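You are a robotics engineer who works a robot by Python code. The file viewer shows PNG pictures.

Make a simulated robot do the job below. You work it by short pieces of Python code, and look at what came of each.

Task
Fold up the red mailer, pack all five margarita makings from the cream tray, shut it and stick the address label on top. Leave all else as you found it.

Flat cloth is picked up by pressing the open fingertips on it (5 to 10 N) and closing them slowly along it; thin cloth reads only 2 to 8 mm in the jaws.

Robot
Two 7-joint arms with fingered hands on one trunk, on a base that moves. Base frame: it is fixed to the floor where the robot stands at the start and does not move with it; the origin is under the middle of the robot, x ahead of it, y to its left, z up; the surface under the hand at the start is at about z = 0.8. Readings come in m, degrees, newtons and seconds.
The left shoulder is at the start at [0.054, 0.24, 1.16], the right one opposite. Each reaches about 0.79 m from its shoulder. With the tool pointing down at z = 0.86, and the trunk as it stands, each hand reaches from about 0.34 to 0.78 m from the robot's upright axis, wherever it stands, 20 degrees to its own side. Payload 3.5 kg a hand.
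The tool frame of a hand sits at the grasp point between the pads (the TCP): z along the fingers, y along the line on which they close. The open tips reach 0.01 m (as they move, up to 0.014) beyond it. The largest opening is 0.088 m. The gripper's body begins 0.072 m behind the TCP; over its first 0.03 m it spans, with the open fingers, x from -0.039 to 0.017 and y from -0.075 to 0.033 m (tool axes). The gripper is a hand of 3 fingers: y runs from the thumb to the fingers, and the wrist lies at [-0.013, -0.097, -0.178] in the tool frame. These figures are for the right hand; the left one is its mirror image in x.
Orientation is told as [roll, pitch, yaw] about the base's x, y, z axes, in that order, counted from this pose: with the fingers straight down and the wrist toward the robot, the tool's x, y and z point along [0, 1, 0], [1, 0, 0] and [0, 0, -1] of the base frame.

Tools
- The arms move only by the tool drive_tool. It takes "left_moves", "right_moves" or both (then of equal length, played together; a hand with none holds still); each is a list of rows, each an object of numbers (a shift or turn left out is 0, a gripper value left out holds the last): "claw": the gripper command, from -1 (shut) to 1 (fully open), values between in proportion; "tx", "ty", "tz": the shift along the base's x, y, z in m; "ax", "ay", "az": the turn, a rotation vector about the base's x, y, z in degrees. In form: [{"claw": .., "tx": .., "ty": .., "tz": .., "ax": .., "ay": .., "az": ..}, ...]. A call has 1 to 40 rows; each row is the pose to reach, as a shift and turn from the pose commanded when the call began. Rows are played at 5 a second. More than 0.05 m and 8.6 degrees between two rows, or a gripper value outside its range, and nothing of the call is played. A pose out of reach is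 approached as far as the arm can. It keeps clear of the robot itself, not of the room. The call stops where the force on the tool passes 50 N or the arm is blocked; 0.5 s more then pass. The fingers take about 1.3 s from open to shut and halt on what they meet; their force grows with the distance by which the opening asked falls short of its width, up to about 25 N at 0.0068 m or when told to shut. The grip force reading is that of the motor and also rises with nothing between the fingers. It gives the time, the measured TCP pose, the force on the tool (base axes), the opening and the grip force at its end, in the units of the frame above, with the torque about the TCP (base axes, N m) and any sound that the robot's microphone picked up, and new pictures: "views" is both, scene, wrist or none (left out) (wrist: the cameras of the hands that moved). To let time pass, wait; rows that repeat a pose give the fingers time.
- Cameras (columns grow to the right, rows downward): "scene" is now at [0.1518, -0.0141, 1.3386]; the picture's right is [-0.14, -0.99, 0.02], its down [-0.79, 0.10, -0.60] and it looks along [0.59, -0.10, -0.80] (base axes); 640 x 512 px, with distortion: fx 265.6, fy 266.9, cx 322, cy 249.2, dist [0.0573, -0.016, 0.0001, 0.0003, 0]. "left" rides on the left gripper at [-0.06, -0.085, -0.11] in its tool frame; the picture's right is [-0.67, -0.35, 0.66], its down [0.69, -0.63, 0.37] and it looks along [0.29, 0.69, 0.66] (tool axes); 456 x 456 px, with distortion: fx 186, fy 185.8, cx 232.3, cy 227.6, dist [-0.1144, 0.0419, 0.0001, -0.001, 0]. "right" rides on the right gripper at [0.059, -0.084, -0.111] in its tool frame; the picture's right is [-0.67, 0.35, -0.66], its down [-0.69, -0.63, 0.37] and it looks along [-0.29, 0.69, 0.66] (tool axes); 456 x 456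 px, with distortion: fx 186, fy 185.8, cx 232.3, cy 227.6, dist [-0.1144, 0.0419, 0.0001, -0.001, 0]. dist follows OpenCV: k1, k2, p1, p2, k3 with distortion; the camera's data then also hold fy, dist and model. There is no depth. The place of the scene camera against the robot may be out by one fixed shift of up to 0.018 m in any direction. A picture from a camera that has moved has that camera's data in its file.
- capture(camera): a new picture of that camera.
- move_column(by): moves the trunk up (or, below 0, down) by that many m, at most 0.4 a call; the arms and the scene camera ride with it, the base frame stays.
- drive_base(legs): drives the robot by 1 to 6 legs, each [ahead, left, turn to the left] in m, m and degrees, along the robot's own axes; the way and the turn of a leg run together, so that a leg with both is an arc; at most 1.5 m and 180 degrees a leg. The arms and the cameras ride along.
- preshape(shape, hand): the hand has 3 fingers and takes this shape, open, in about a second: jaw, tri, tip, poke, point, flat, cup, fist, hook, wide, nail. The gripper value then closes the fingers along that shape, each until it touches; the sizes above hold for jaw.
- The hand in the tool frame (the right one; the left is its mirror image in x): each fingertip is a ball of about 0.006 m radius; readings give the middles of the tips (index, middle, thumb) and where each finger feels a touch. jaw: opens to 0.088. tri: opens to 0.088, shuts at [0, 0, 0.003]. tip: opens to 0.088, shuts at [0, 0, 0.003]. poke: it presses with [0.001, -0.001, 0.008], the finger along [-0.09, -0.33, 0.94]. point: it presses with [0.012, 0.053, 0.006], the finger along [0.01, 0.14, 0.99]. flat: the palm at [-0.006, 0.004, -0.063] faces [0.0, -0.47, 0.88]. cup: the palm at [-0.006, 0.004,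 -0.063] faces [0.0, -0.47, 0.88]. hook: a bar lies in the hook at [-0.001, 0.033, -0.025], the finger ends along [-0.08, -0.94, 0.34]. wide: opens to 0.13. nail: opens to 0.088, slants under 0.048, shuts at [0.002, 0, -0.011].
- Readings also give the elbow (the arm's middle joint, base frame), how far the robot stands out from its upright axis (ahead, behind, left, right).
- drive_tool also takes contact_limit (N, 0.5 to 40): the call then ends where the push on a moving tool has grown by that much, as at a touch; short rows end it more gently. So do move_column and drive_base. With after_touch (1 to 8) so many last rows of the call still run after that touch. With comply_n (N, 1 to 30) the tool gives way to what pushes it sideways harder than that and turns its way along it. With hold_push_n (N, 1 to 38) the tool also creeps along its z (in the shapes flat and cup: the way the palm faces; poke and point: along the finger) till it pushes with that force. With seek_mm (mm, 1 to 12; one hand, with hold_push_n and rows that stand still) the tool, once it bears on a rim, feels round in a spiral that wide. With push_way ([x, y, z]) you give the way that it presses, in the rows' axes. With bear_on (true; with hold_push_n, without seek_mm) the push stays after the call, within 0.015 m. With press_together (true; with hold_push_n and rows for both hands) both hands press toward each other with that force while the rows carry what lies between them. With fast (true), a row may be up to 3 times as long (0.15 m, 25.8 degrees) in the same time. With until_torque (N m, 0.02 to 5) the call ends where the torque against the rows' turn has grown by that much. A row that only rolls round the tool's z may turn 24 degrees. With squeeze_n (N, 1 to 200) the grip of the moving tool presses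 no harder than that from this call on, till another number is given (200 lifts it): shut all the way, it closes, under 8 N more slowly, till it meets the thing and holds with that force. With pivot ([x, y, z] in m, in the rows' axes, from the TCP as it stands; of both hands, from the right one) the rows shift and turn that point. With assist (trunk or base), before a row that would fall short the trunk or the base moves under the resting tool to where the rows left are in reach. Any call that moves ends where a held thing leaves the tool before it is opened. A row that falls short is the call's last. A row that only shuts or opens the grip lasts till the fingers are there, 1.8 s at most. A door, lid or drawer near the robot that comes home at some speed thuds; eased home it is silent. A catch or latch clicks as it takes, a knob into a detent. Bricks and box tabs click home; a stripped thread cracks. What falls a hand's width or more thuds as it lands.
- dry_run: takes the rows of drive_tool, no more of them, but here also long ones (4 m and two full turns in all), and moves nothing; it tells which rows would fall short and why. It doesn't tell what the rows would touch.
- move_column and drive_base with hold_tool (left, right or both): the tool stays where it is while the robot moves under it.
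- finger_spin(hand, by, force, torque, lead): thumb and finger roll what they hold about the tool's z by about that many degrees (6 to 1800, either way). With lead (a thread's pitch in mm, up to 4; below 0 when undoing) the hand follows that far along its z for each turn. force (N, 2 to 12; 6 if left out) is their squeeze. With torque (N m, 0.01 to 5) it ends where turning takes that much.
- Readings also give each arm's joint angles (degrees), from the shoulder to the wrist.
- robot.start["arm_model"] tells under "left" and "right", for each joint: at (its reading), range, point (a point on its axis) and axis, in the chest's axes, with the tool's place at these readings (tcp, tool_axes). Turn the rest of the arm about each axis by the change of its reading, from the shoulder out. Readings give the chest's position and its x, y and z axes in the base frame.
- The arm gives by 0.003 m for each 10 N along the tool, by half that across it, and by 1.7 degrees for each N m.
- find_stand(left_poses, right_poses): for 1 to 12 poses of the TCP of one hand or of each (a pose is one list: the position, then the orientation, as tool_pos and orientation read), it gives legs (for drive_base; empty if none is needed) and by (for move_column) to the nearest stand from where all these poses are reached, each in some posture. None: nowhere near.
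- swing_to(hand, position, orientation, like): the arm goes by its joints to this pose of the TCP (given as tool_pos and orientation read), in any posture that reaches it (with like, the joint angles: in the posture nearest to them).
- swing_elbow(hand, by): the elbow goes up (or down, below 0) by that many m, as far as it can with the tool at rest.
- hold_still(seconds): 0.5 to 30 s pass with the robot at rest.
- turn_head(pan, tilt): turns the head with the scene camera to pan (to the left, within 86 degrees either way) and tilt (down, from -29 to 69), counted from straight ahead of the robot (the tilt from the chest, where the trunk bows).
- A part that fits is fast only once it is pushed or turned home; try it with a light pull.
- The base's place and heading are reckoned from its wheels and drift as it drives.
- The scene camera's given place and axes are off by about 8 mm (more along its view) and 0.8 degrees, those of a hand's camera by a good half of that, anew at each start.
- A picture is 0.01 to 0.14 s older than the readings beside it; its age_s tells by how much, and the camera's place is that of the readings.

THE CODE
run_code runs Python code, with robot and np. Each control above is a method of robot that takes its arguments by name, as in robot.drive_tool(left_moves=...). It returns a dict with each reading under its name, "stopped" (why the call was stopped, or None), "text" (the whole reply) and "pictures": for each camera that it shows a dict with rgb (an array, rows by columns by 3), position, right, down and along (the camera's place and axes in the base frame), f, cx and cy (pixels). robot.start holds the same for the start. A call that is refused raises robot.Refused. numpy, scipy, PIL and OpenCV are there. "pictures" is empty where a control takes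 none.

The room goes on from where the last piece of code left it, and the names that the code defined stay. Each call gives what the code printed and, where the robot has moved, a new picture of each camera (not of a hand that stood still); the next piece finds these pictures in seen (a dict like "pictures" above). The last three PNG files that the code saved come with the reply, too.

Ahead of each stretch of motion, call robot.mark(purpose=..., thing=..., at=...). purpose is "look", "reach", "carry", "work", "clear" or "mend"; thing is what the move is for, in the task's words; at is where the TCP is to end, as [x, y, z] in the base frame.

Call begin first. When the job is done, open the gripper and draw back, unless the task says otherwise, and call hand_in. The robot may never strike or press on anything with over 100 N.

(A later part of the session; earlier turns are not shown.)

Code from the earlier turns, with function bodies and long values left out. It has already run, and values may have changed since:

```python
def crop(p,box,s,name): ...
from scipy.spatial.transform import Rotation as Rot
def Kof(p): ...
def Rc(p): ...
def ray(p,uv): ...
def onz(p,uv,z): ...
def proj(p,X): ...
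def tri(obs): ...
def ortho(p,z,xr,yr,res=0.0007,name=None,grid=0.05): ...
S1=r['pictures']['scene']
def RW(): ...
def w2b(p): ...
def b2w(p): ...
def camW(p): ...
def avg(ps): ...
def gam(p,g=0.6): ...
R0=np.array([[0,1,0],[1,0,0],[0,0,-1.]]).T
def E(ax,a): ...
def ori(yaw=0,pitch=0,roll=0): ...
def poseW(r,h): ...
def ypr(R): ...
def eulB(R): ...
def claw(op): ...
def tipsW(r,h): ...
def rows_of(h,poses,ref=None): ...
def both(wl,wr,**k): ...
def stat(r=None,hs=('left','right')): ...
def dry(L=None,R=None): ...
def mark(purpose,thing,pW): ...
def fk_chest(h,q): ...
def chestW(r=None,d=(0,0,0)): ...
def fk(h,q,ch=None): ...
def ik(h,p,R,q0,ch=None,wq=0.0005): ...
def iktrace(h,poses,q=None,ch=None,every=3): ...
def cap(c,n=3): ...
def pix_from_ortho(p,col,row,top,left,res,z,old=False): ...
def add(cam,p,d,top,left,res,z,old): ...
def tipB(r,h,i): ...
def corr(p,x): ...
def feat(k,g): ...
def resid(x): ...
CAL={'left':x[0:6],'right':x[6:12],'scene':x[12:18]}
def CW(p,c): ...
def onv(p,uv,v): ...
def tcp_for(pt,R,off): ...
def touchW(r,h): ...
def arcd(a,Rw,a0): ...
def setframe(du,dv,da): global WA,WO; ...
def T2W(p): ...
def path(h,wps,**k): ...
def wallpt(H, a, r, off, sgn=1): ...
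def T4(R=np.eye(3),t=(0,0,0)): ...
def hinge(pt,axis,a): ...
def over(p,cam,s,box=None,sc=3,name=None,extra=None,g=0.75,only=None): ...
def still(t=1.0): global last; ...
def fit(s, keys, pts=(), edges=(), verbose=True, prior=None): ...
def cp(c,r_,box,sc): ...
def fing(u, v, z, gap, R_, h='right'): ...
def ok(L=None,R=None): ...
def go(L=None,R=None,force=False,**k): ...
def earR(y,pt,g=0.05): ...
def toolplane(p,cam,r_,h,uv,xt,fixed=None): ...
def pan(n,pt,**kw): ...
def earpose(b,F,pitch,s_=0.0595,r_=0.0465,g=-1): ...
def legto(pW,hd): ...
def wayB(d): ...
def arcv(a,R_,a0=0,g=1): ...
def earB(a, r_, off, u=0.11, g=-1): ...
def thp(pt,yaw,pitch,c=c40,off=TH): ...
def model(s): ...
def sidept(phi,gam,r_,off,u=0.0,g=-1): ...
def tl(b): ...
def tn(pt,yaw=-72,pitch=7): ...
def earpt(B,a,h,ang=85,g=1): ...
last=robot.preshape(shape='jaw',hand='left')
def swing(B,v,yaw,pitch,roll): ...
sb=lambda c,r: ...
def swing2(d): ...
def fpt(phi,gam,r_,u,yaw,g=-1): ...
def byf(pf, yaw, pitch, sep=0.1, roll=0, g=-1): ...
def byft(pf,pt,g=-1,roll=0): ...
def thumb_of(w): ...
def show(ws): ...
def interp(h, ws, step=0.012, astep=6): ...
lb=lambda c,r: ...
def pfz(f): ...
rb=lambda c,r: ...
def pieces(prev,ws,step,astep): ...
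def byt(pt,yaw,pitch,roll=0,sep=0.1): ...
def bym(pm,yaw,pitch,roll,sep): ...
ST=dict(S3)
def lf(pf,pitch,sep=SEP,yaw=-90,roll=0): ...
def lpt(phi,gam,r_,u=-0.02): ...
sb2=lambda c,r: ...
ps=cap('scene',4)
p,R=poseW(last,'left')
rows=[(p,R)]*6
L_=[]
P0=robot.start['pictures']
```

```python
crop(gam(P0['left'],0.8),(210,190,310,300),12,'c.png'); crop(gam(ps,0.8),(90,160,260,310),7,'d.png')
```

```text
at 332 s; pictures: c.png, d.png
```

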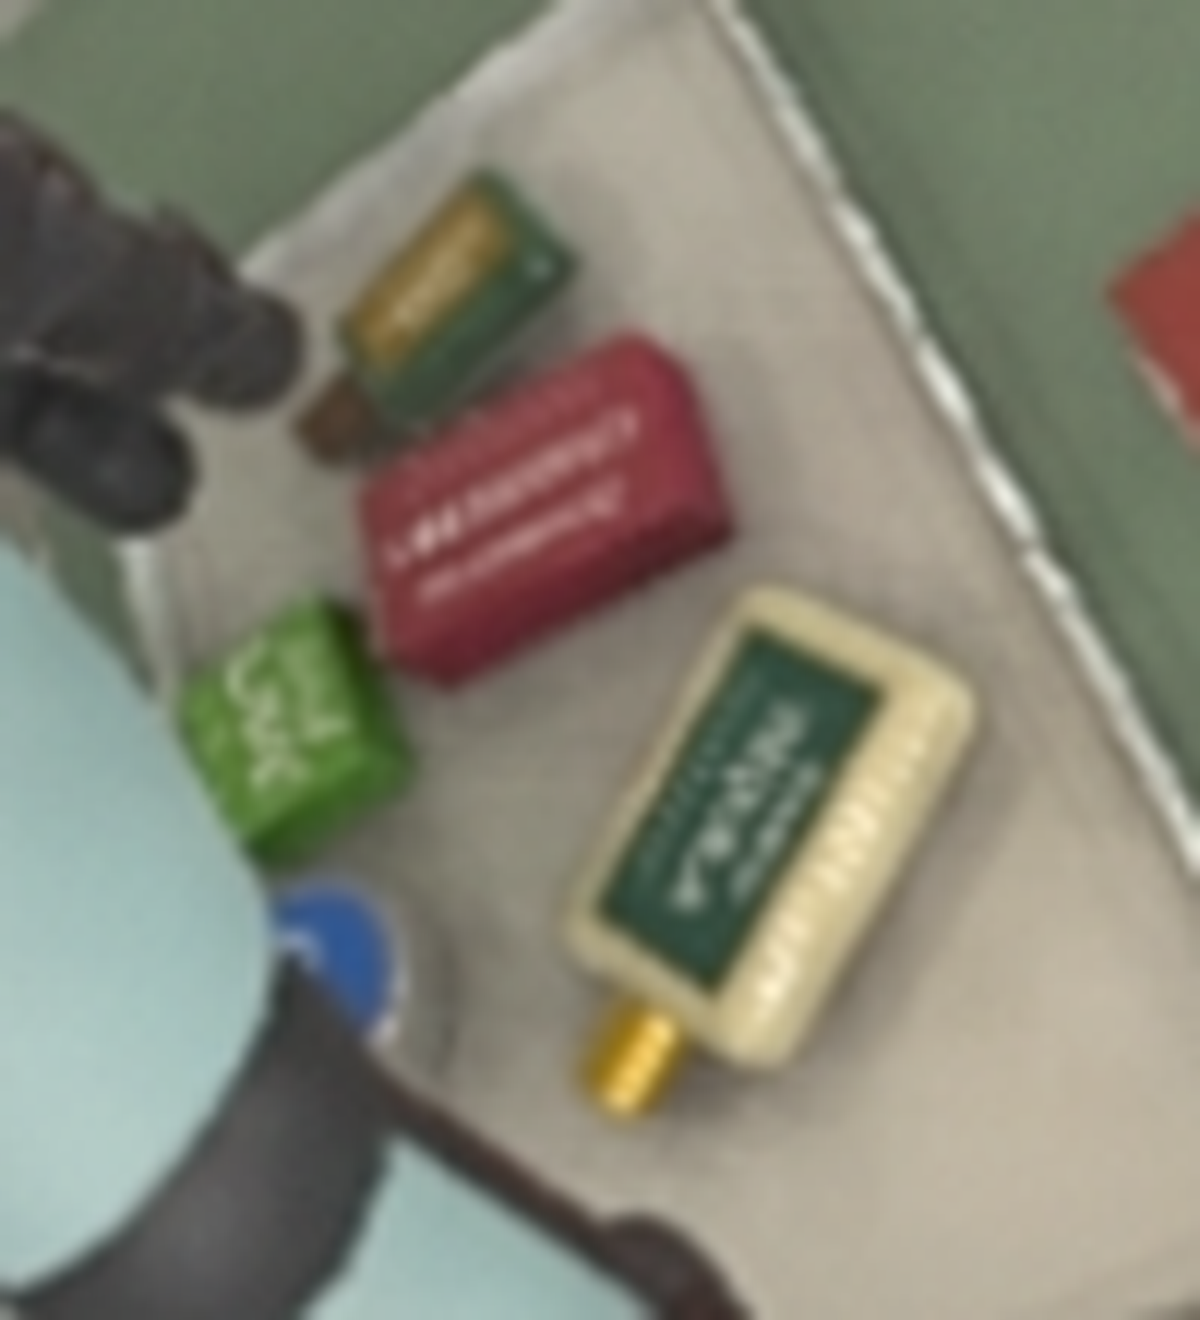

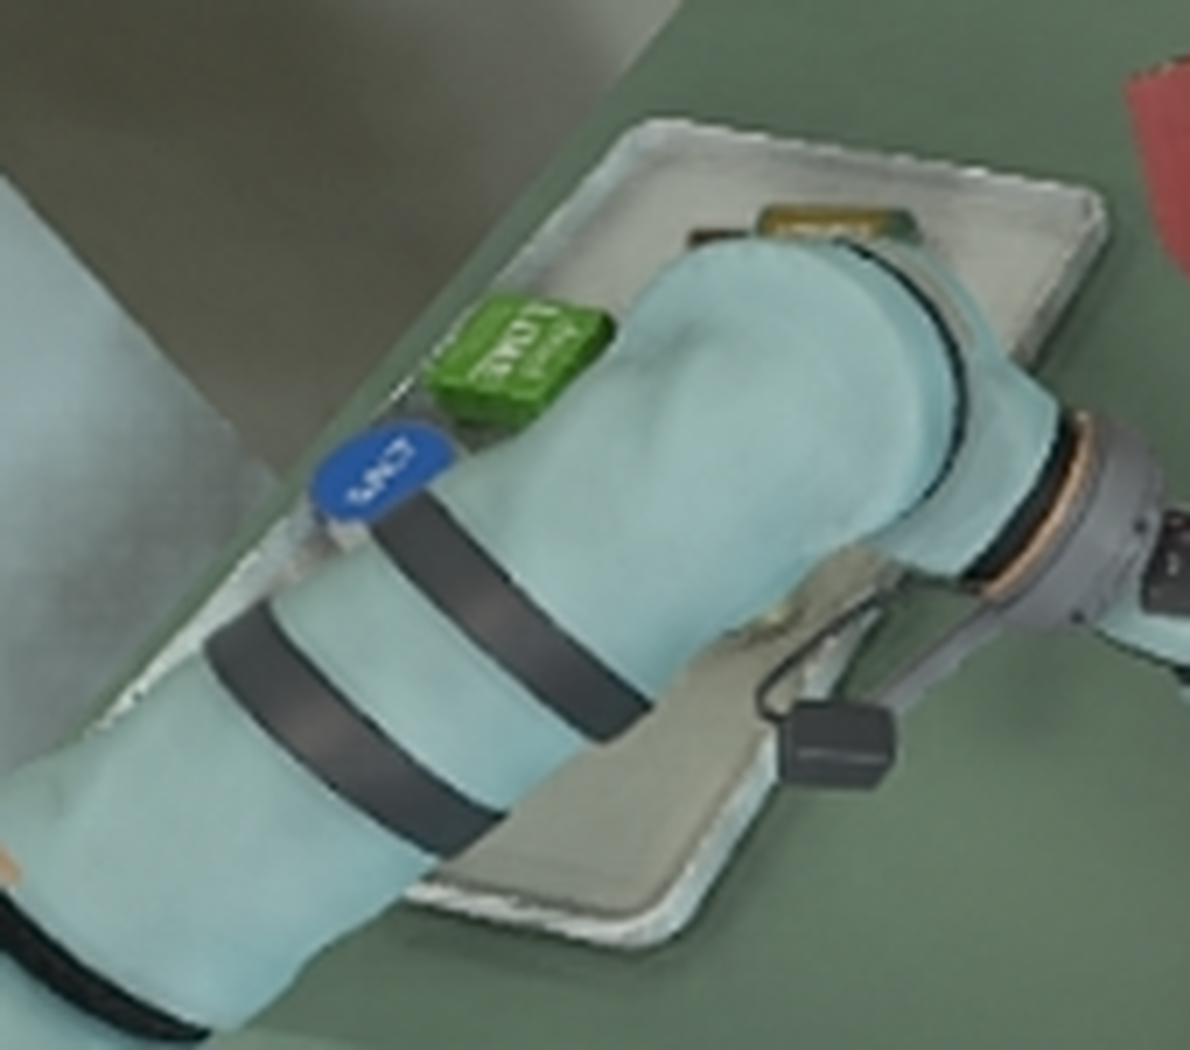

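```python
def cv(box0,sc): return lambda x,y: (box0[0]+x/sc-0.5, box0[1]+y/sc-0.5)
A_=cv((0,100),6); B_=cv((0,140),6); C_=cv((210,190),12); D_=cv((90,160),7)
cA=CW(P0['scene'],'scene'); cB=CW(S1,'scene'); cC=CW(P0['left'],'left'); cD=CW(ps,'scene')
def T(name,a=None,b=None,c=None,d=None):
    obs=[(cam,f(*x)) for cam,f,x in((cA,A_,a),(cB,B_,b),(cC,C_,c),(cD,D_,d)) if x is not None]
    X,r=tri(obs); print(name,X.round(4),(np.array(r)*1000).round(1)); return X
tq=[T('teq lab1',(103,922),(432,820),(597,915)),T('teq lab2',(335,852),(652,714),(752,622)),T('teq lab3',(337,921),(680,780),(888,685)),T('teq lab4',(105,997),(456,888),(712,997))]
T('teq cap end',(18,1012),(358,917),(615,1085))
cr=[T('cran t1',(272,663),(521,536),(358,490)),T('cran t2',(458,686),(740,545),(635,332)),T('cran t3',(372,778),(676,645),(680,485)),T('cran t4',(182,748),(452,632),(385,655))]
T('cran b3',(425,817),(720,678),(735,540)); T('cran b4',(228,793),(497,672),(448,692)); T('cran b2',(510,733),(776,585),(690,380))
T('lime t2',(187,695),(455,575),(320,595),(575,302)); T('lime t3',(125,785),(392,680),(372,750),(520,398)); T('lime t4',(0,783),(252,688),None,(427,378));T('lime t1',(85,693),(320,582),(170,700),(490,292))
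T('lime b3',(165,817),(430,708),(415,780))
ts=[T('ts1',(385,585),(615,440),(350,335)),T('ts2',(513,574),(742,422),(478,182)),T('ts3',(495,612),(732,465),(515,245)),T('ts4',(365,624),(603,483),(385,372))]
T('ts cap',(308,628),(532,497),(318,440))
T('salt c',None,(235,786),(305,975),(382,472))
T('tray far right corner',(742,545),(960,372),None,(1092,197)); T('tray far left',(278,518),(440,392),None,(648,125))
```

```text
teq lab1 [0.0684 0.4265 0.8272] [1.7 2.2 0.7]
teq lab2 [0.0949 0.3634 0.8251] [1.  1.5 1.1]
teq lab3 [0.0599 0.3501 0.826 ] [1.6 1.7 2.1]
teq lab4 [0.0387 0.4172 0.8224] [0.4 1.4 1.1]
teq cap end [0.0394 0.4465 0.8196] [0.5 2.5 2.1]
cran t1 [0.2007 0.4188 0.8294] [0.7 1.8 1.1]
cran t2 [0.1715 0.341  0.8304] [1.9 1.8 0.1]
cran t3 [0.1252 0.3561 0.8318] [0.4 3.8 3.8]
cran t4 [0.159  0.4368 0.8264] [0.5 2.  1.6]
cran b3 [0.1306 0.3592 0.8011] [0.5 1.5 1. ]
cran b4 [0.1568 0.437  0.8025] [0.4 1.2 1.6]
cran b2 [0.1759 0.3434 0.7995] [0.9 1.  0.2]
lime t2 [0.1819 0.4406 0.8344] [2.5 4.2 1.3 7.6]
lime t3 [0.1429 0.4545 0.825 ] [3.3 2.5 2.8 4.8]
lime t4 [0.1638 0.5099 0.8137] [0.6 1.5 1.3]
lime t1 [0.2104 0.4987 0.8163] [0.4 1.4 1.1 2.1]
lime b3 [0.1473 0.4575 0.8008] [1.1 2.1 1. ]
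ts1 [0.2533 0.399  0.8219] [0.6 1.7 2. ]
ts2 [0.2491 0.3477 0.8255] [0.8 1.7 1.1]
ts3 [0.2289 0.3517 0.8211] [1.4 2.1 0.8]
ts4 [0.2267 0.3968 0.825 ] [0.8 0.9 1.1]
ts cap [0.2327 0.4241 0.8202] [1.1 2.3 1.4]
salt c [0.1091 0.4967 0.8229] [2.4 3.4 1.2]
tray far right corner [0.2893 0.2789 0.7993] [0.4 1.9 2.1]
tray far left [0.3497 0.4964 0.7903] [1.5 0.7 1.2]
at 332 s; pictures: none, as the robot has not moved
```

```python
def toB(p,R):
    e=Rot.from_matrix((RW()@R)@R0.T).as_euler('xyz',degrees=True); return list(np.round(w2b(p),4))+list(np.round(e,2))
G={'teq':([0.065,0.389,0.816],20),'cran':([0.164,0.388,0.817],-21),'ts':([0.24,0.374,0.814],0),'lime':([0.175,0.476,0.814],-25),'lime2':([0.175,0.476,0.814],65),'salt':([0.109,0.497,0.815],20)}
for k,(p,y) in G.items():
    for pit in (0,6):
        r=robot.find_stand(left_poses=[[float(x) for x in toB(p,ori(y,pit))]]); print(k,pit,r['text'][:200])
print(last['text'])
```

```text
teq 0 legs: []
by: 0.0
teq 6 legs: []
by: 0.0
cran 0 legs: []
by: -0.2
cran 6 legs: []
by: -0.1
ts 0 legs: [[0.075, 0.0, 0.0]]
by: -0.1
ts 6 legs: []
by: -0.2
lime 0 legs: [[0.075, 0.0, 0.0]]
by: -0.1
lime 6 legs: [[0.075, 0.0, 0.0]]
by: -0.1
lime2 0 legs: []
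by: -0.2
lime2 6 legs: []
by: -0.2
salt 0 legs: []
by: -0.1
salt 6 legs: []
by: -0.1
time: 332.0
left_tool_pos: [0.5193, 0.2823, 0.8183]
left_orientation: [0.2, -6.0, -87.3]
left_ft_force: [1.1, -0.3, 33.4]
left_mean force: [-1.29, 0.02, 29.93]
left_still pressing with: 34
left_wrist_torque: [0.26, 0.22, 0.11]
left_finger_gap: 0.0132
left_finger_force: 11.2
left_shape: jaw
left_fingertips: [[-0.005, 0.0189, 0.0018], [0.0088, 0.0233, 0.003], [0.0, 0.001, 0.0022]]
left_touch: [[-0.0086, 0.0209, -0.0605], -, [0.0007, 0.0054, 0.0027]]
left_joint angles: [35.6, 40.4, -31.1, 94.8, 105.3, -81.6, -28.4]
left_elbow: [0.296, 0.5652, 0.9653]
right_tool_pos: [0.5181, 0.0281, 0.8118]
right_orientation: [-0.6, -1.6, 91.6]
right_ft_force: [3.8, 0.0, 27.1]
right_mean force: [4.56, 0.22, 26.99]
right_still pressing with: 28
right_wrist_torque: [-0.48, 0.22, 0.0]
right_finger_gap: 0.0105
right_finger_force: 24.0
right_shape: jaw
right_fingertips: [[0.0012, 0.0069, 0.0005], [-0.0089, 0.0079, 0.0007], [0.0003, -0.0084, 0.0011]]
right_touch: [[0.0011, 0.004, 0.0004], [-0.0096, 0.0044, 0.0009], [-0.0005, -0.0059, 0.0013]]
right_joint angles: [37.8, 31.2, -25.9, 88.4, 104.9, -98.5, -30.0]
right_elbow: [0.2772, -0.1985, 0.9492]
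left joints allow a turn about the tool's z of: [210.0, -140.0]
trunk travel left (down, up): [-0.24, 0.215]
robot x, y, heading: [0.0617, 0.1708, -2.4]
stands out: [0.541, 0.25, 0.482, 0.438]
chest position: [0.0615, 0.1703, 1.1635]
chest axes: [[0.9919, -0.0423, -0.1197], [0.0426, 0.9991, 0.0], [0.1196, -0.0051, 0.9928]]
head pan, tilt: [6.1, 46.1]
heard: click, click
at 332 s; pictures: scene
```

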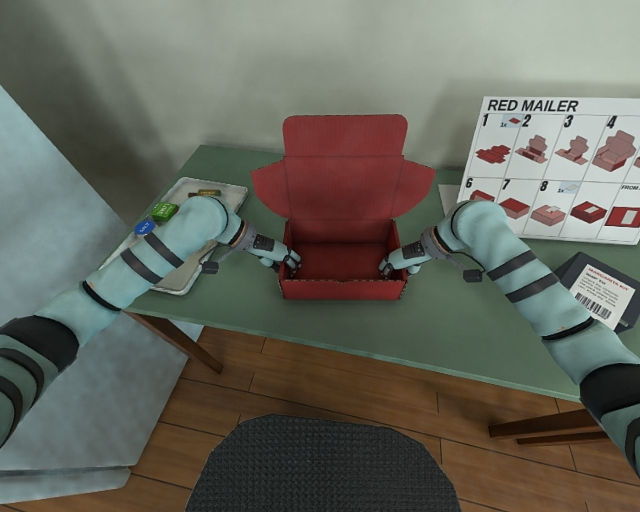

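```python
def reach(h,p,R,d=(0,0,0),q0=None):
    ch=chestW(d=d); q0=q0 if q0 is not None else last[h+'_joint angles']
    q,e,a=ik(h,np.array(p),R,q0,ch); return q,e,a,fk(h,q,ch)[2][3]
G2=dict(G); G2.update(p1=([0.01,-0.056,0.817],-90),p2=([0.028,0.008,0.817],-90),p3=([0.03,0.064,0.815],-90),p4=([-0.04,0.04,0.815],-90))
for d in ((0,0,0),(0,0,-0.08),(0.06,0,0),(0.07,0.04,0),(0.07,0.04,-0.05),(0.09,0.06,0)):
    print('stand',d)
    for k,(p,y) in G2.items():
        q,e,a,el=reach('left',p,ori(y,0),d,q0=[35,50,0,80,100,-100,(50+y*0.9)])
        print('  ',k,q.round(0),round(e,4),round(a,1),el.round(2))
```

```text
stand (0, 0, 0)
   teq [ 23.  47. -14.  97.  49. -87.  73.] 0.0 0.0 [-0.3   0.47  0.97]
   cran [ 43.  41.  -9.  56.  74. -69.  -4.] 0.0 0.0 [-0.21  0.42  1.  ]
   ts [ 70.  32. -37.  11.  78. -45.   1.] 0.0007 0.1 [-0.13  0.33  1.08]
   lime [ 62.  42.   7.  11.  75. -66. -45.] 0.001 0.3 [-0.15  0.4   1.08]
   lime2 [ 58.  42. -36.  38.  48. -84. 103.] 0.0 0.0 [-0.16  0.39  1.05]
   salt [ 29.  53. -11.  73.  55. -70.  50.] 0.0 0.0 [-0.27  0.48  1.  ]
   p1 [ 60.  17. -50.  68.  93. -73. -19.] 0.0 0.0 [-0.16  0.27  1.  ]
   p2 [ 54.  22. -41.  72.  95. -81. -23.] 0.0 0.0 [-0.17  0.3   0.99]
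   p3 [ 47.  23. -30.  76.  96. -91. -25.] 0.0 0.0 [-0.19  0.33  0.97]
   p4 [ 38.  21. -30.  94.  89. -96. -13.] 0.0 0.0 [-0.23  0.33  0.93]
stand (0, 0, -0.08)
   teq [  27.   52.   -9.  104.   61. -101.   78.] 0.0 0.0 [-0.28  0.48  0.91]
   cran [ 45.  45.  -6.  65.  78. -82.   7.] 0.0 0.0 [-0.2   0.44  0.94]
   ts [ 63.  40. -21.  39.  63. -67.  21.] 0.0 0.0 [-0.14  0.38  0.99]
   lime [ 54.  49.  -4.  38.  87. -80. -21.] 0.0 0.0 [-0.18  0.44  0.99]
   lime2 [  59.   47.  -30.   51.   54. -101.  106.] 0.0 0.0 [-0.16  0.42  0.99]
   salt [ 31.  57.  -6.  81.  63. -83.  55.] 0.0 0.0 [-0.27  0.5   0.95]
   p1 [ 64.  19. -44.  77.  97. -85.  -7.] 0.0 0.0 [-0.14  0.27  0.94]
   p2 [ 59.  24. -36.  80. 100. -92. -11.] 0.0 0.0 [-0.15  0.31  0.93]
   p3 [ 53.  29. -30.  84. 104. -98. -13.] 0.0 0.0 [-0.17  0.34  0.92]
   p4 [  45.   25.  -29.  101.   98. -104.    1.] 0.0 0.0 [-0.2   0.34  0.88]
stand (0.06, 0, 0)
   teq [ 11.  48.  -8. 110.  48. -91.  76.] 0.0 0.0 [-0.29  0.49  0.96]
   cran [ 29.  43.  -4.  78.  73. -75.   6.] 0.0 0.0 [-0.21  0.45  0.97]
   ts [ 45.  41. -18.  60.  57. -65.  30.] 0.0 0.0 [-0.14  0.41  1.  ]
   lime [ 34.  47.   2.  57.  85. -75. -19.] 0.0 0.0 [-0.19  0.46  1.  ]
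   lime2 [  42.   49.  -28.   67.   51. -100.  115.] 0.0 0.0 [-0.16  0.45  1.02]
   salt [ 15.  54.  -3.  89.  55. -74.  55.] 0.0 0.0 [-0.27  0.5   0.99]
   p1 [ 50.  17. -46.  85.  84. -80.  -7.] 0.0 0.0 [-0.13  0.28  0.96]
   p2 [ 41.  17. -31.  89.  86. -95. -12.] 0.0 0.0 [-0.16  0.3   0.93]
   p3 [ 38.  25. -29.  93.  92. -94. -15.] 0.0 0.0 [-0.17  0.35  0.94]
   p4 [  29.   21.  -31.  107.   85. -100.   -5.] 0.0 0.0 [-0.21  0.34  0.91]
stand (0.07, 0.04, 0)
   teq [ 13.  45. -13. 114.  47. -97.  84.] 0.0 0.0 [-0.27  0.51  0.95]
   cran [ 28.  41.  -6.  85.  69. -76.  14.] 0.0 0.0 [-0.2   0.48  0.96]
   ts [ 43.  39. -19.  67.  53. -70.  38.] 0.0 0.0 [-0.14  0.45  0.99]
   lime [ 30.  45.   0.  68.  81. -75.  -9.] 0.0 0.0 [-0.19  0.5   0.98]
   lime2 [  41.   47.  -28.   74.   53. -108.  122.] 0.0 0.0 [-0.15  0.48  1.  ]
   salt [ 14.  52.  -5.  97.  52. -80.  63.] 0.0 0.0 [-0.27  0.54  0.98]
   p1 [ 54.  12. -50.  81.  81. -77.  -4.] 0.0 0.0 [-0.11  0.29  0.97]
   p2 [ 46.  17. -40.  87.  84. -86.  -9.] 0.0 0.0 [-0.13  0.33  0.95]
   p3 [ 41.  22. -34.  92.  88. -91. -12.] 0.0 0.0 [-0.15  0.37  0.94]
   p4 [ 31.  16. -34. 106.  80. -99.  -2.] 0.0 0.0 [-0.2   0.35  0.9 ]
stand (0.07, 0.04, -0.05)
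   teq [  16.   48.   -9.  119.   57. -108.   88.] 0.0 0.0 [-0.26  0.52  0.91]
   cran [ 30.  44.  -4.  90.  74. -85.  20.] 0.0 0.0 [-0.19  0.49  0.92]
   ts [ 45.  41. -17.  73.  58. -79.  42.] 0.0 0.0 [-0.13  0.46  0.95]
   lime [ 31.  48.   2.  74.  84. -83.  -2.] 0.0 0.0 [-0.19  0.51  0.94]
   lime2 [  43.   49.  -24.   79.   60. -118.  125.] 0.0 0.0 [-0.15  0.49  0.97]
   salt [ 15.  54.  -1. 101.  59. -89.  66.] 0.0 0.0 [-0.26  0.55  0.94]
   p1 [ 58.  15. -49.  87.  86. -82.   3.] 0.0 0.0 [-0.09  0.3   0.94]
   p2 [ 50.  18. -38.  92.  89. -93.  -1.] 0.0 0.0 [-0.12  0.33  0.91]
   p3 [ 44.  24. -33.  97.  94. -97.  -3.] 0.0 0.0 [-0.13  0.37  0.91]
   p4 [  38.   20.  -35.  111.   87. -103.    8.] 0.0 0.0 [-0.16  0.36  0.88]
stand (0.09, 0.06, 0)
   teq [  11.   44.  -15.  119.   46. -102.   88.] 0.0 0.0 [-0.26  0.53  0.94]
   cran [ 25.  41.  -7.  91.  67. -78.  19.] 0.0 0.0 [-0.2   0.5   0.95]
   ts [ 39.  38. -19.  75.  51. -74.  44.] 0.0 0.0 [-0.13  0.47  0.98]
   lime [ 25.  45.   1.  77.  79. -76.  -3.] 0.0 0.0 [-0.19  0.52  0.97]
   lime2 [  38.   46.  -27.   81.   55. -115.  128.] 0.0 0.0 [-0.14  0.5   0.99]
   salt [ 11.  50.  -4. 103.  51. -84.  67.] 0.0 0.0 [-0.26  0.56  0.97]
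   p1 [ 53.  10. -51.  82.  78. -78.  -1.] 0.0 0.0 [-0.1   0.3   0.96]
   p2 [ 46.  15. -42.  89.  81. -86.  -5.] 0.0 0.0 [-0.12  0.34  0.94]
   p3 [ 39.  18. -34.  95.  84. -94.  -8.] 0.0 0.0 [-0.14  0.37  0.93]
   p4 [  30.   13.  -36.  107.   77. -100.    1.] 0.0 0.0 [-0.18  0.36  0.9 ]
at 332 s; pictures: none, as the robot has not moved
```

```python
pL,RL=poseW(last,'left'); pR,RR=poseW(last,'right')
up=lambda z: np.array([0,0,z])
L=[(pL+up(0.004),RL,claw(0.02)),(pL+up(0.008),RL,claw(0.035)),(pL+up(0.016)+[0,-0.003,0],RL,claw(0.045))]
Rr=[(pR+up(0.003),RR,claw(0.02)),(pR+up(0.007),RR,claw(0.035)),(pR+up(0.014),RR,claw(0.04))]
tL=np.array([0.063,0.389,0.955]); tR=np.array([-0.07,-0.21,1.04])
wl=[(np.array([-0.022,0.128,0.88]),RL,claw(0.045)),(np.array([-0.022,0.15,0.935]),ori(-80,4),claw(0.06)),(np.array([0.01,0.28,0.96]),ori(-30,2),claw(0.08)),(tL,ori(20,0),claw(0.08))]
wr=[(np.array([-0.032,-0.1224,0.875]),RR,claw(0.04)),(np.array([-0.034,-0.128,0.93]),ori(85,3),claw(0.04)),(tR,ori(45,10),claw(0.04))]
a=path('left',wl,start=L[-1][:2],step=0.04,astep=7.5); b=path('right',wr,start=Rr[-1][:2],step=0.03,astep=6)
n=max(len(a),len(b)); print(len(a),len(b))
b=b+[b[-1]]*(n-len(b)); a=a+[a[-1]]*(n-len(a))
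L+=a; Rr+=b
mark('reach','tequila bottle',tL)
go(L=L,R=Rr,squeeze_n=200)
```

```text
16 11
t 337.1 stopped: None
  left W [0.0647 0.3903 0.942 ] ypr [19.4 -0.  -0.5] F [1.5 0.3 0.4] gap 0.0796 grip 0.1
  right W [-0.0711 -0.213   1.0296] ypr [44.9 10.4  0.3] F [ 0.1  0.2 -0.3] gap 0.0401 grip 0.0
  > left joints allow a turn about the tool's z of: [140.0, -50.0]
  > right joints allow a turn about the tool's z of: [90.0, -80.0]
at 337 s; pictures: scene, right, left
```

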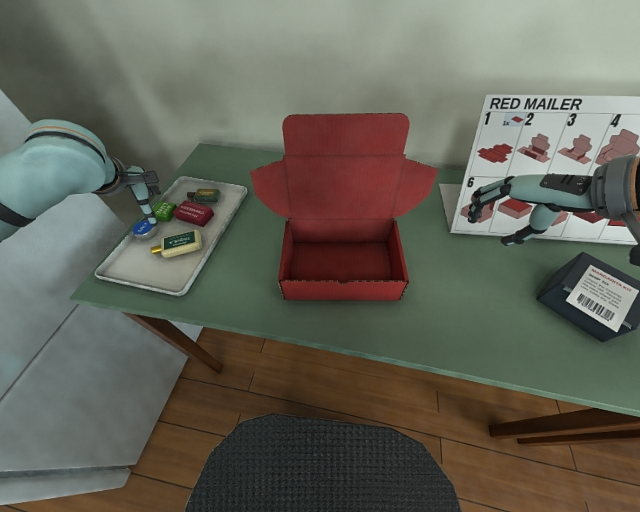

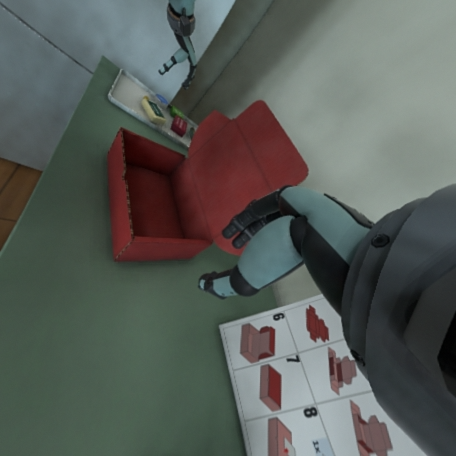

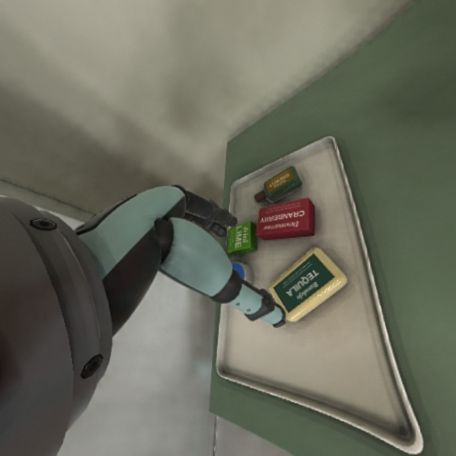

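```python
ps=cap('scene',6); pl=cap('left',6); pr=cap('right',4)
PS_tray=ps; PL_tray=pl; PR_tray=pr
crop(gam(ps,0.8),(120,175,240,275),11,'a.png'); crop(gam(pl,0.7),(215,155,365,335),7,'b.png'); crop(gam(ps,0.7),(240,100,450,310),6,'c.png')
```

```text
at 337 s; pictures: a.png, b.png, c.png
```

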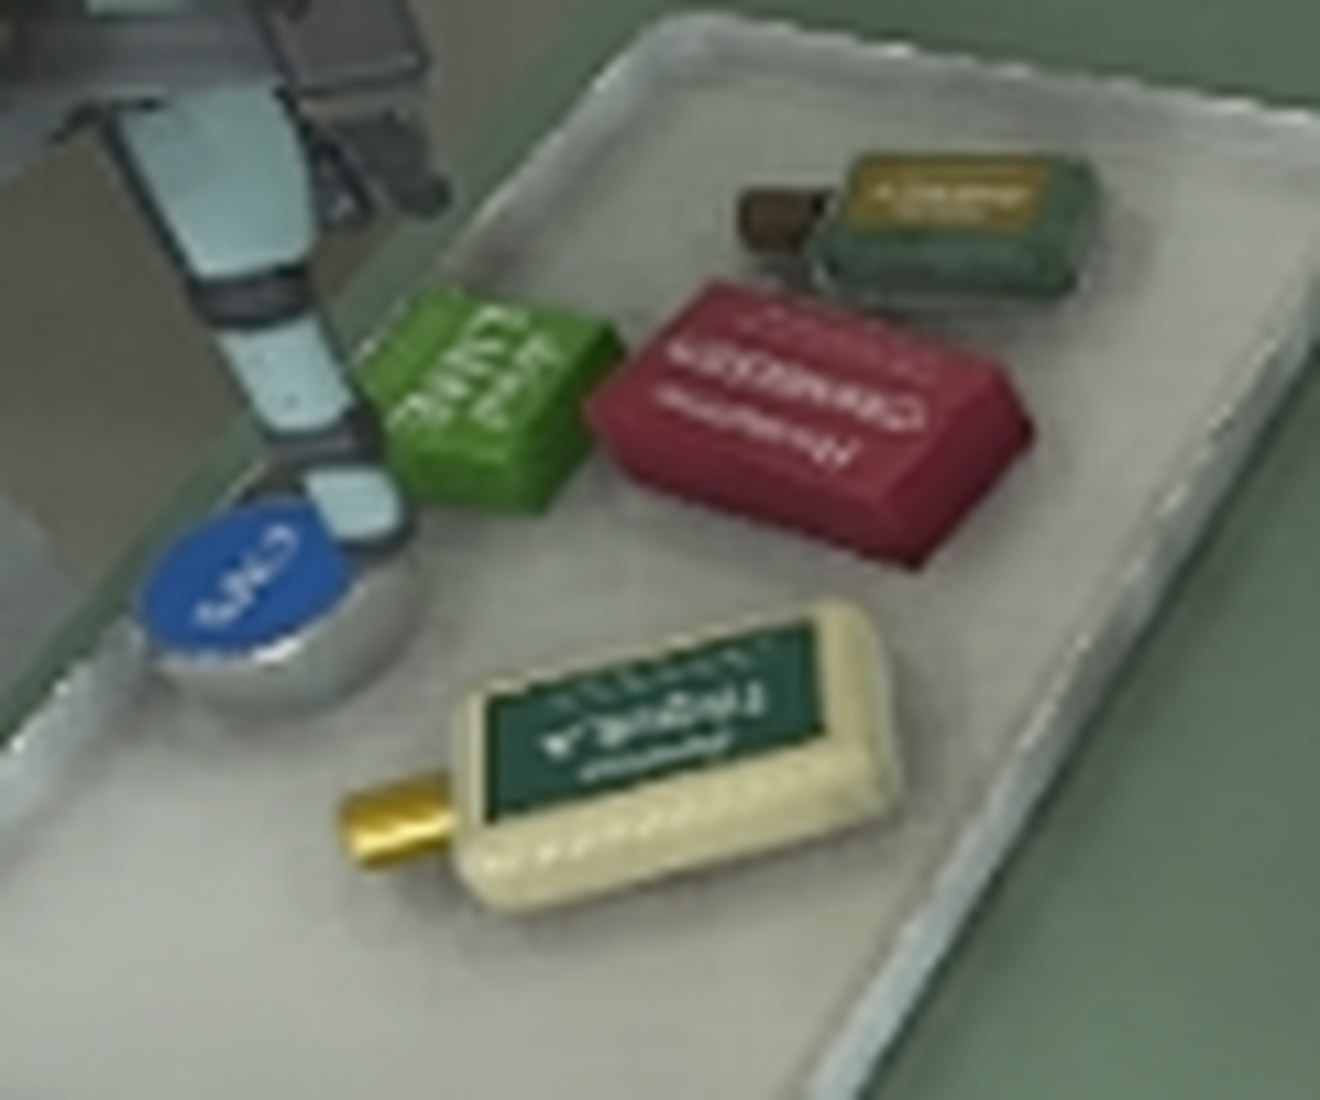

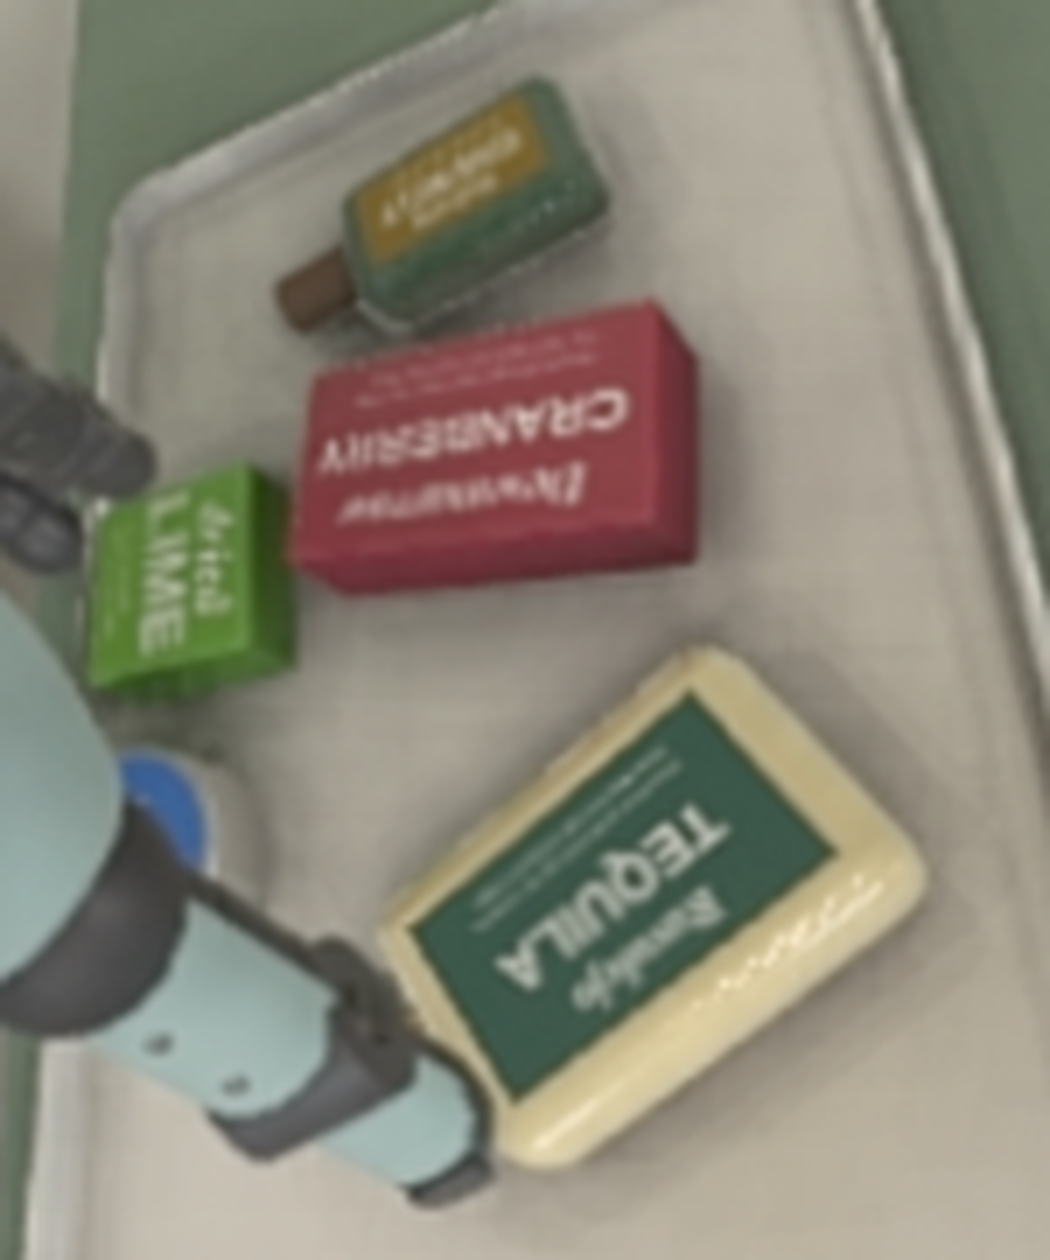

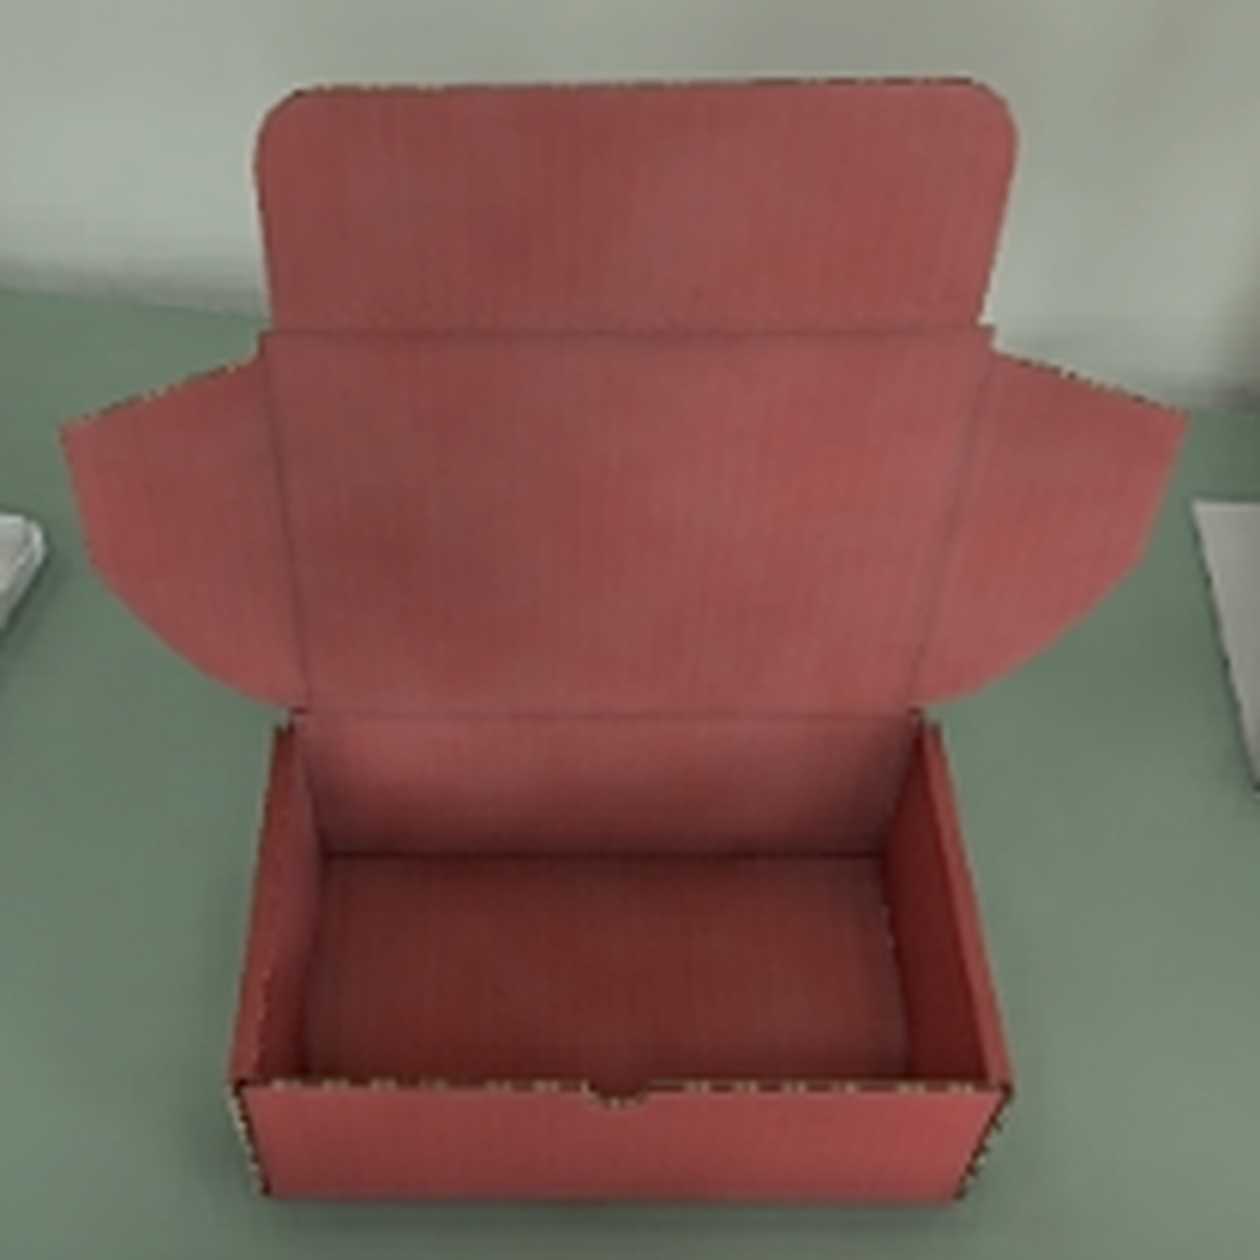

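```python
Aa=cv((120,175),11); Bb=cv((215,155),7)
cS=CW(ps,'scene'); cL=CW(pl,'left')
def T2(name,a,b):
    X,r=tri([(cS,Aa(*a)),(cL,Bb(*b))]); print(name,X.round(4),(np.array(r)*1000).round(1)); return X
tq=np.array([T2('tq1',(483,700),(408,930)),T2('tq2',(812,615),(692,688)),T2('tq3',(830,738),(840,852)),T2('tq4',(483,828),(516,1106))])
cr=np.array([T2('c1',(714,281),(316,372)),T2('c2',(1002,364),(655,297)),T2('c3',(880,503),(660,520)),T2('c4',(583,408),(290,552))])
T2('cb2',(1036,432),(697,358));T2('cb3',(917,572),(696,564));T2('cb4',(632,478),(342,597))
T2('l1',(425,284),(90,515));T2('l2',(610,320),(248,462));T2('l3',(510,452),(248,648));T2('lb3',(543,517),(297,666))
ts=np.array([T2('s1',(866,156),(355,195)),T2('s2',(1055,156),(520,95)),T2('s3',(1032,226),(550,165)),T2('s4',(836,226),(378,265))])
T2('scap',(745,218),(288,308))
ortho(gam(cL,0.7),0.827,(0.0,0.30),(0.30,0.55),0.00025,'a.png',0.02); ortho(gam(cS,0.8),0.827,(0.0,0.30),(0.30,0.55),0.00025,'b.png',0.02)
```

```text
tq1 [0.0675 0.4262 0.8292] [0.4 0.4]
tq2 [0.0908 0.3607 0.8319] [0.6 0.6]
tq3 [0.0572 0.3477 0.8297] [0.2 0.2]
tq4 [0.0324 0.4129 0.8295] [0.6 0.6]
c1 [0.1963 0.4157 0.834 ] [1. 1.]
c2 [0.1698 0.3394 0.8325] [0.5 0.5]
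c3 [0.1232 0.3548 0.8334] [0.2 0.2]
c4 [0.1571 0.4354 0.8293] [1.1 1.1]
cb2 [0.1685 0.3393 0.8095] [0.4 0.4]
cb3 [0.1246 0.3562 0.808 ] [0.3 0.3]
cb4 [0.1561 0.4359 0.8053] [0.4 0.4]
l1 [0.2035 0.4951 0.8238] [1.1 1.1]
l2 [0.1913 0.4439 0.8245] [0.2 0.2]
l3 [0.1384 0.447  0.8322] [1.5 1.5]
lb3 [0.1438 0.4525 0.8049] [0.2 0.2]
s1 [0.2447 0.3944 0.8312] [0.2 0.2]
s2 [0.2475 0.3481 0.8282] [0.7 0.7]
s3 [0.2239 0.3487 0.8262] [0.5 0.5]
s4 [0.2184 0.3938 0.8318] [0.6 0.6]
scap [0.2308 0.424  0.8229] [0.6 0.6]
at 337 s; pictures: a.png, b.png
```

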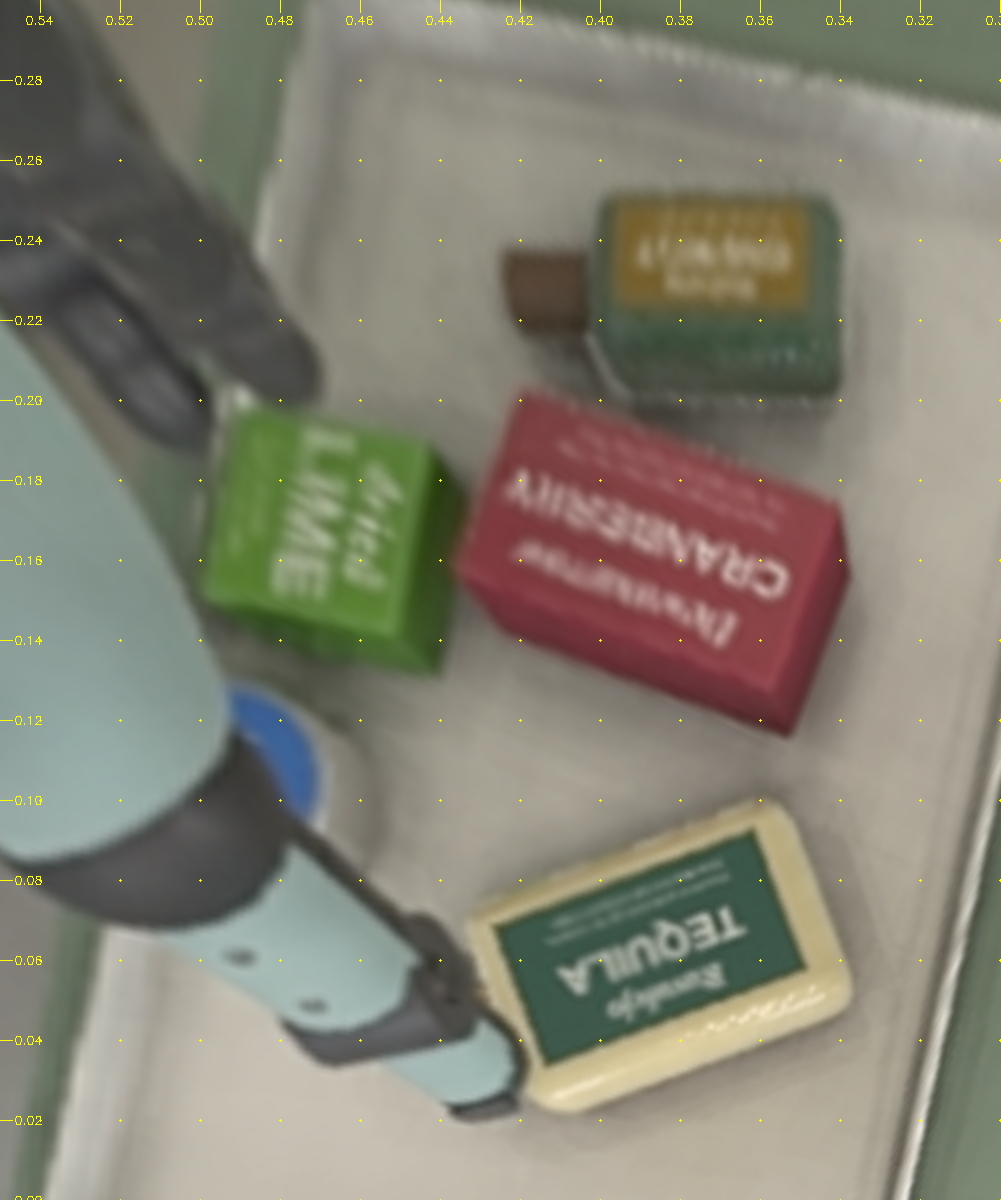

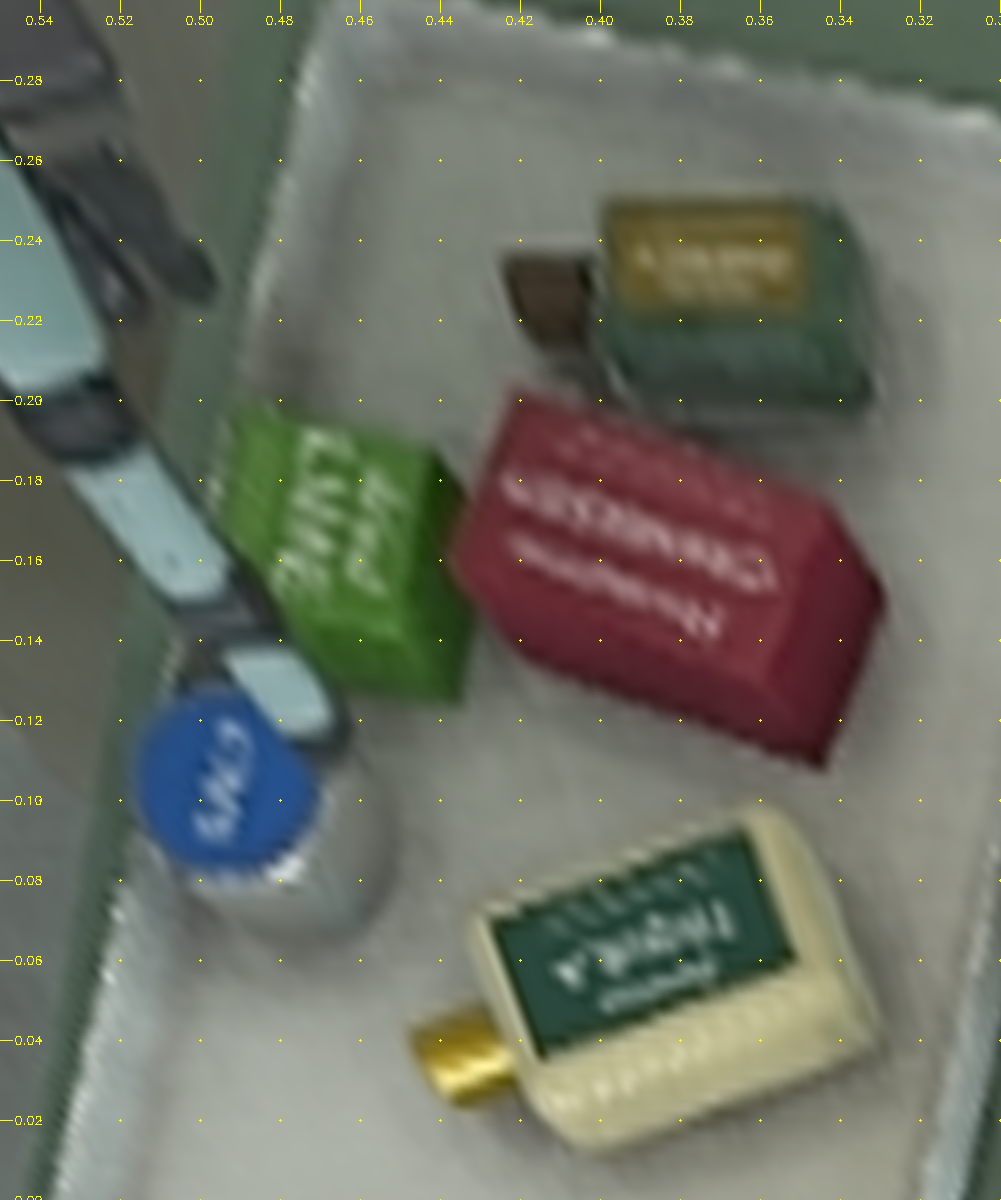

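```python
IT={'teq':dict(c=(0.063,0.3835),a=110.1,l=0.085,w=0.052,top=0.830),
    'cran':dict(c=(0.1616,0.386),a=69,l=0.084,w=0.046,top=0.832),
    'ts':dict(c=(0.2335,0.370),a=91,l=0.063,w=0.037,top=0.829),
    'lime':dict(c=(0.170,0.472),a=79.5,l=0.050,w=0.050,top=0.826),
    'salt':dict(c=(0.105,0.493),a=80,l=0.05,w=0.05,top=0.826,round=True)}
def itpts(it,z0=0.8055):
    c=np.array(it['c']); a=np.radians(it['a']); x=np.array([np.cos(a),np.sin(a)]); y=np.array([x[1],-x[0]]); o=[]
    for z in (z0,it['top']):
        if it.get('round'): o+=[np.r_[c+it['l']/2*(np.cos(t)*x+np.sin(t)*y),z] for t in np.linspace(0,6.283,20)]
        else:
            C4=[c+sx*it['l']/2*x+sy*it['w']/2*y for sx,sy in((1,1),(1,-1),(-1,-1),(-1,1))]
            for i in range(4): o+=[np.r_[C4[i]+(C4[(i+1)%4]-C4[i])*t,z] for t in np.linspace(0,1,6)[:-1]]
    return o
ex=sum([itpts(i) for i in IT.values()],[])
over(pl,'left',None,box=(215,155,365,335),sc=7,name='a.png',extra=ex); over(ps,'scene',None,box=(120,175,240,275),sc=11,name='b.png',extra=ex)
Cc=cv((240,100),6)
for n in ('F','lid','tuck','dL','dR','SL'): print(n,model(ST)[n].round(3).tolist())
```

```text
F [[-0.079, -0.123, 0.802], [-0.079, -0.123, 0.88], [-0.079, -0.011, 0.88], [-0.079, 0.0, 0.87], [-0.079, 0.011, 0.88], [-0.079, 0.123, 0.88], [-0.079, 0.123, 0.802]]
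lid [[0.085, -0.113, 0.881], [0.105, -0.113, 1.034], [0.105, 0.113, 1.034], [0.085, 0.113, 0.881]]
tuck [[0.105, -0.109, 1.034], [0.113, -0.109, 1.093], [0.114, -0.096, 1.106], [0.114, 0.096, 1.106], [0.113, 0.109, 1.093], [0.105, 0.109, 1.034]]
dL [[0.085, 0.113, 0.883], [0.085, 0.128, 0.885], [0.087, 0.152, 0.9], [0.09, 0.171, 0.922], [0.093, 0.185, 0.947], [0.101, 0.185, 1.004], [0.104, 0.113, 1.028]]
dR [[0.085, -0.113, 0.883], [0.085, -0.128, 0.885], [0.087, -0.152, 0.9], [0.09, -0.171, 0.922], [0.093, -0.185, 0.947], [0.101, -0.185, 1.004], [0.104, -0.113, 1.028]]
SL [[-0.079, 0.126, 0.802], [-0.079, 0.126, 0.88], [0.079, 0.126, 0.88], [0.079, 0.126, 0.802]]
at 337 s; pictures: a.png, b.png
```

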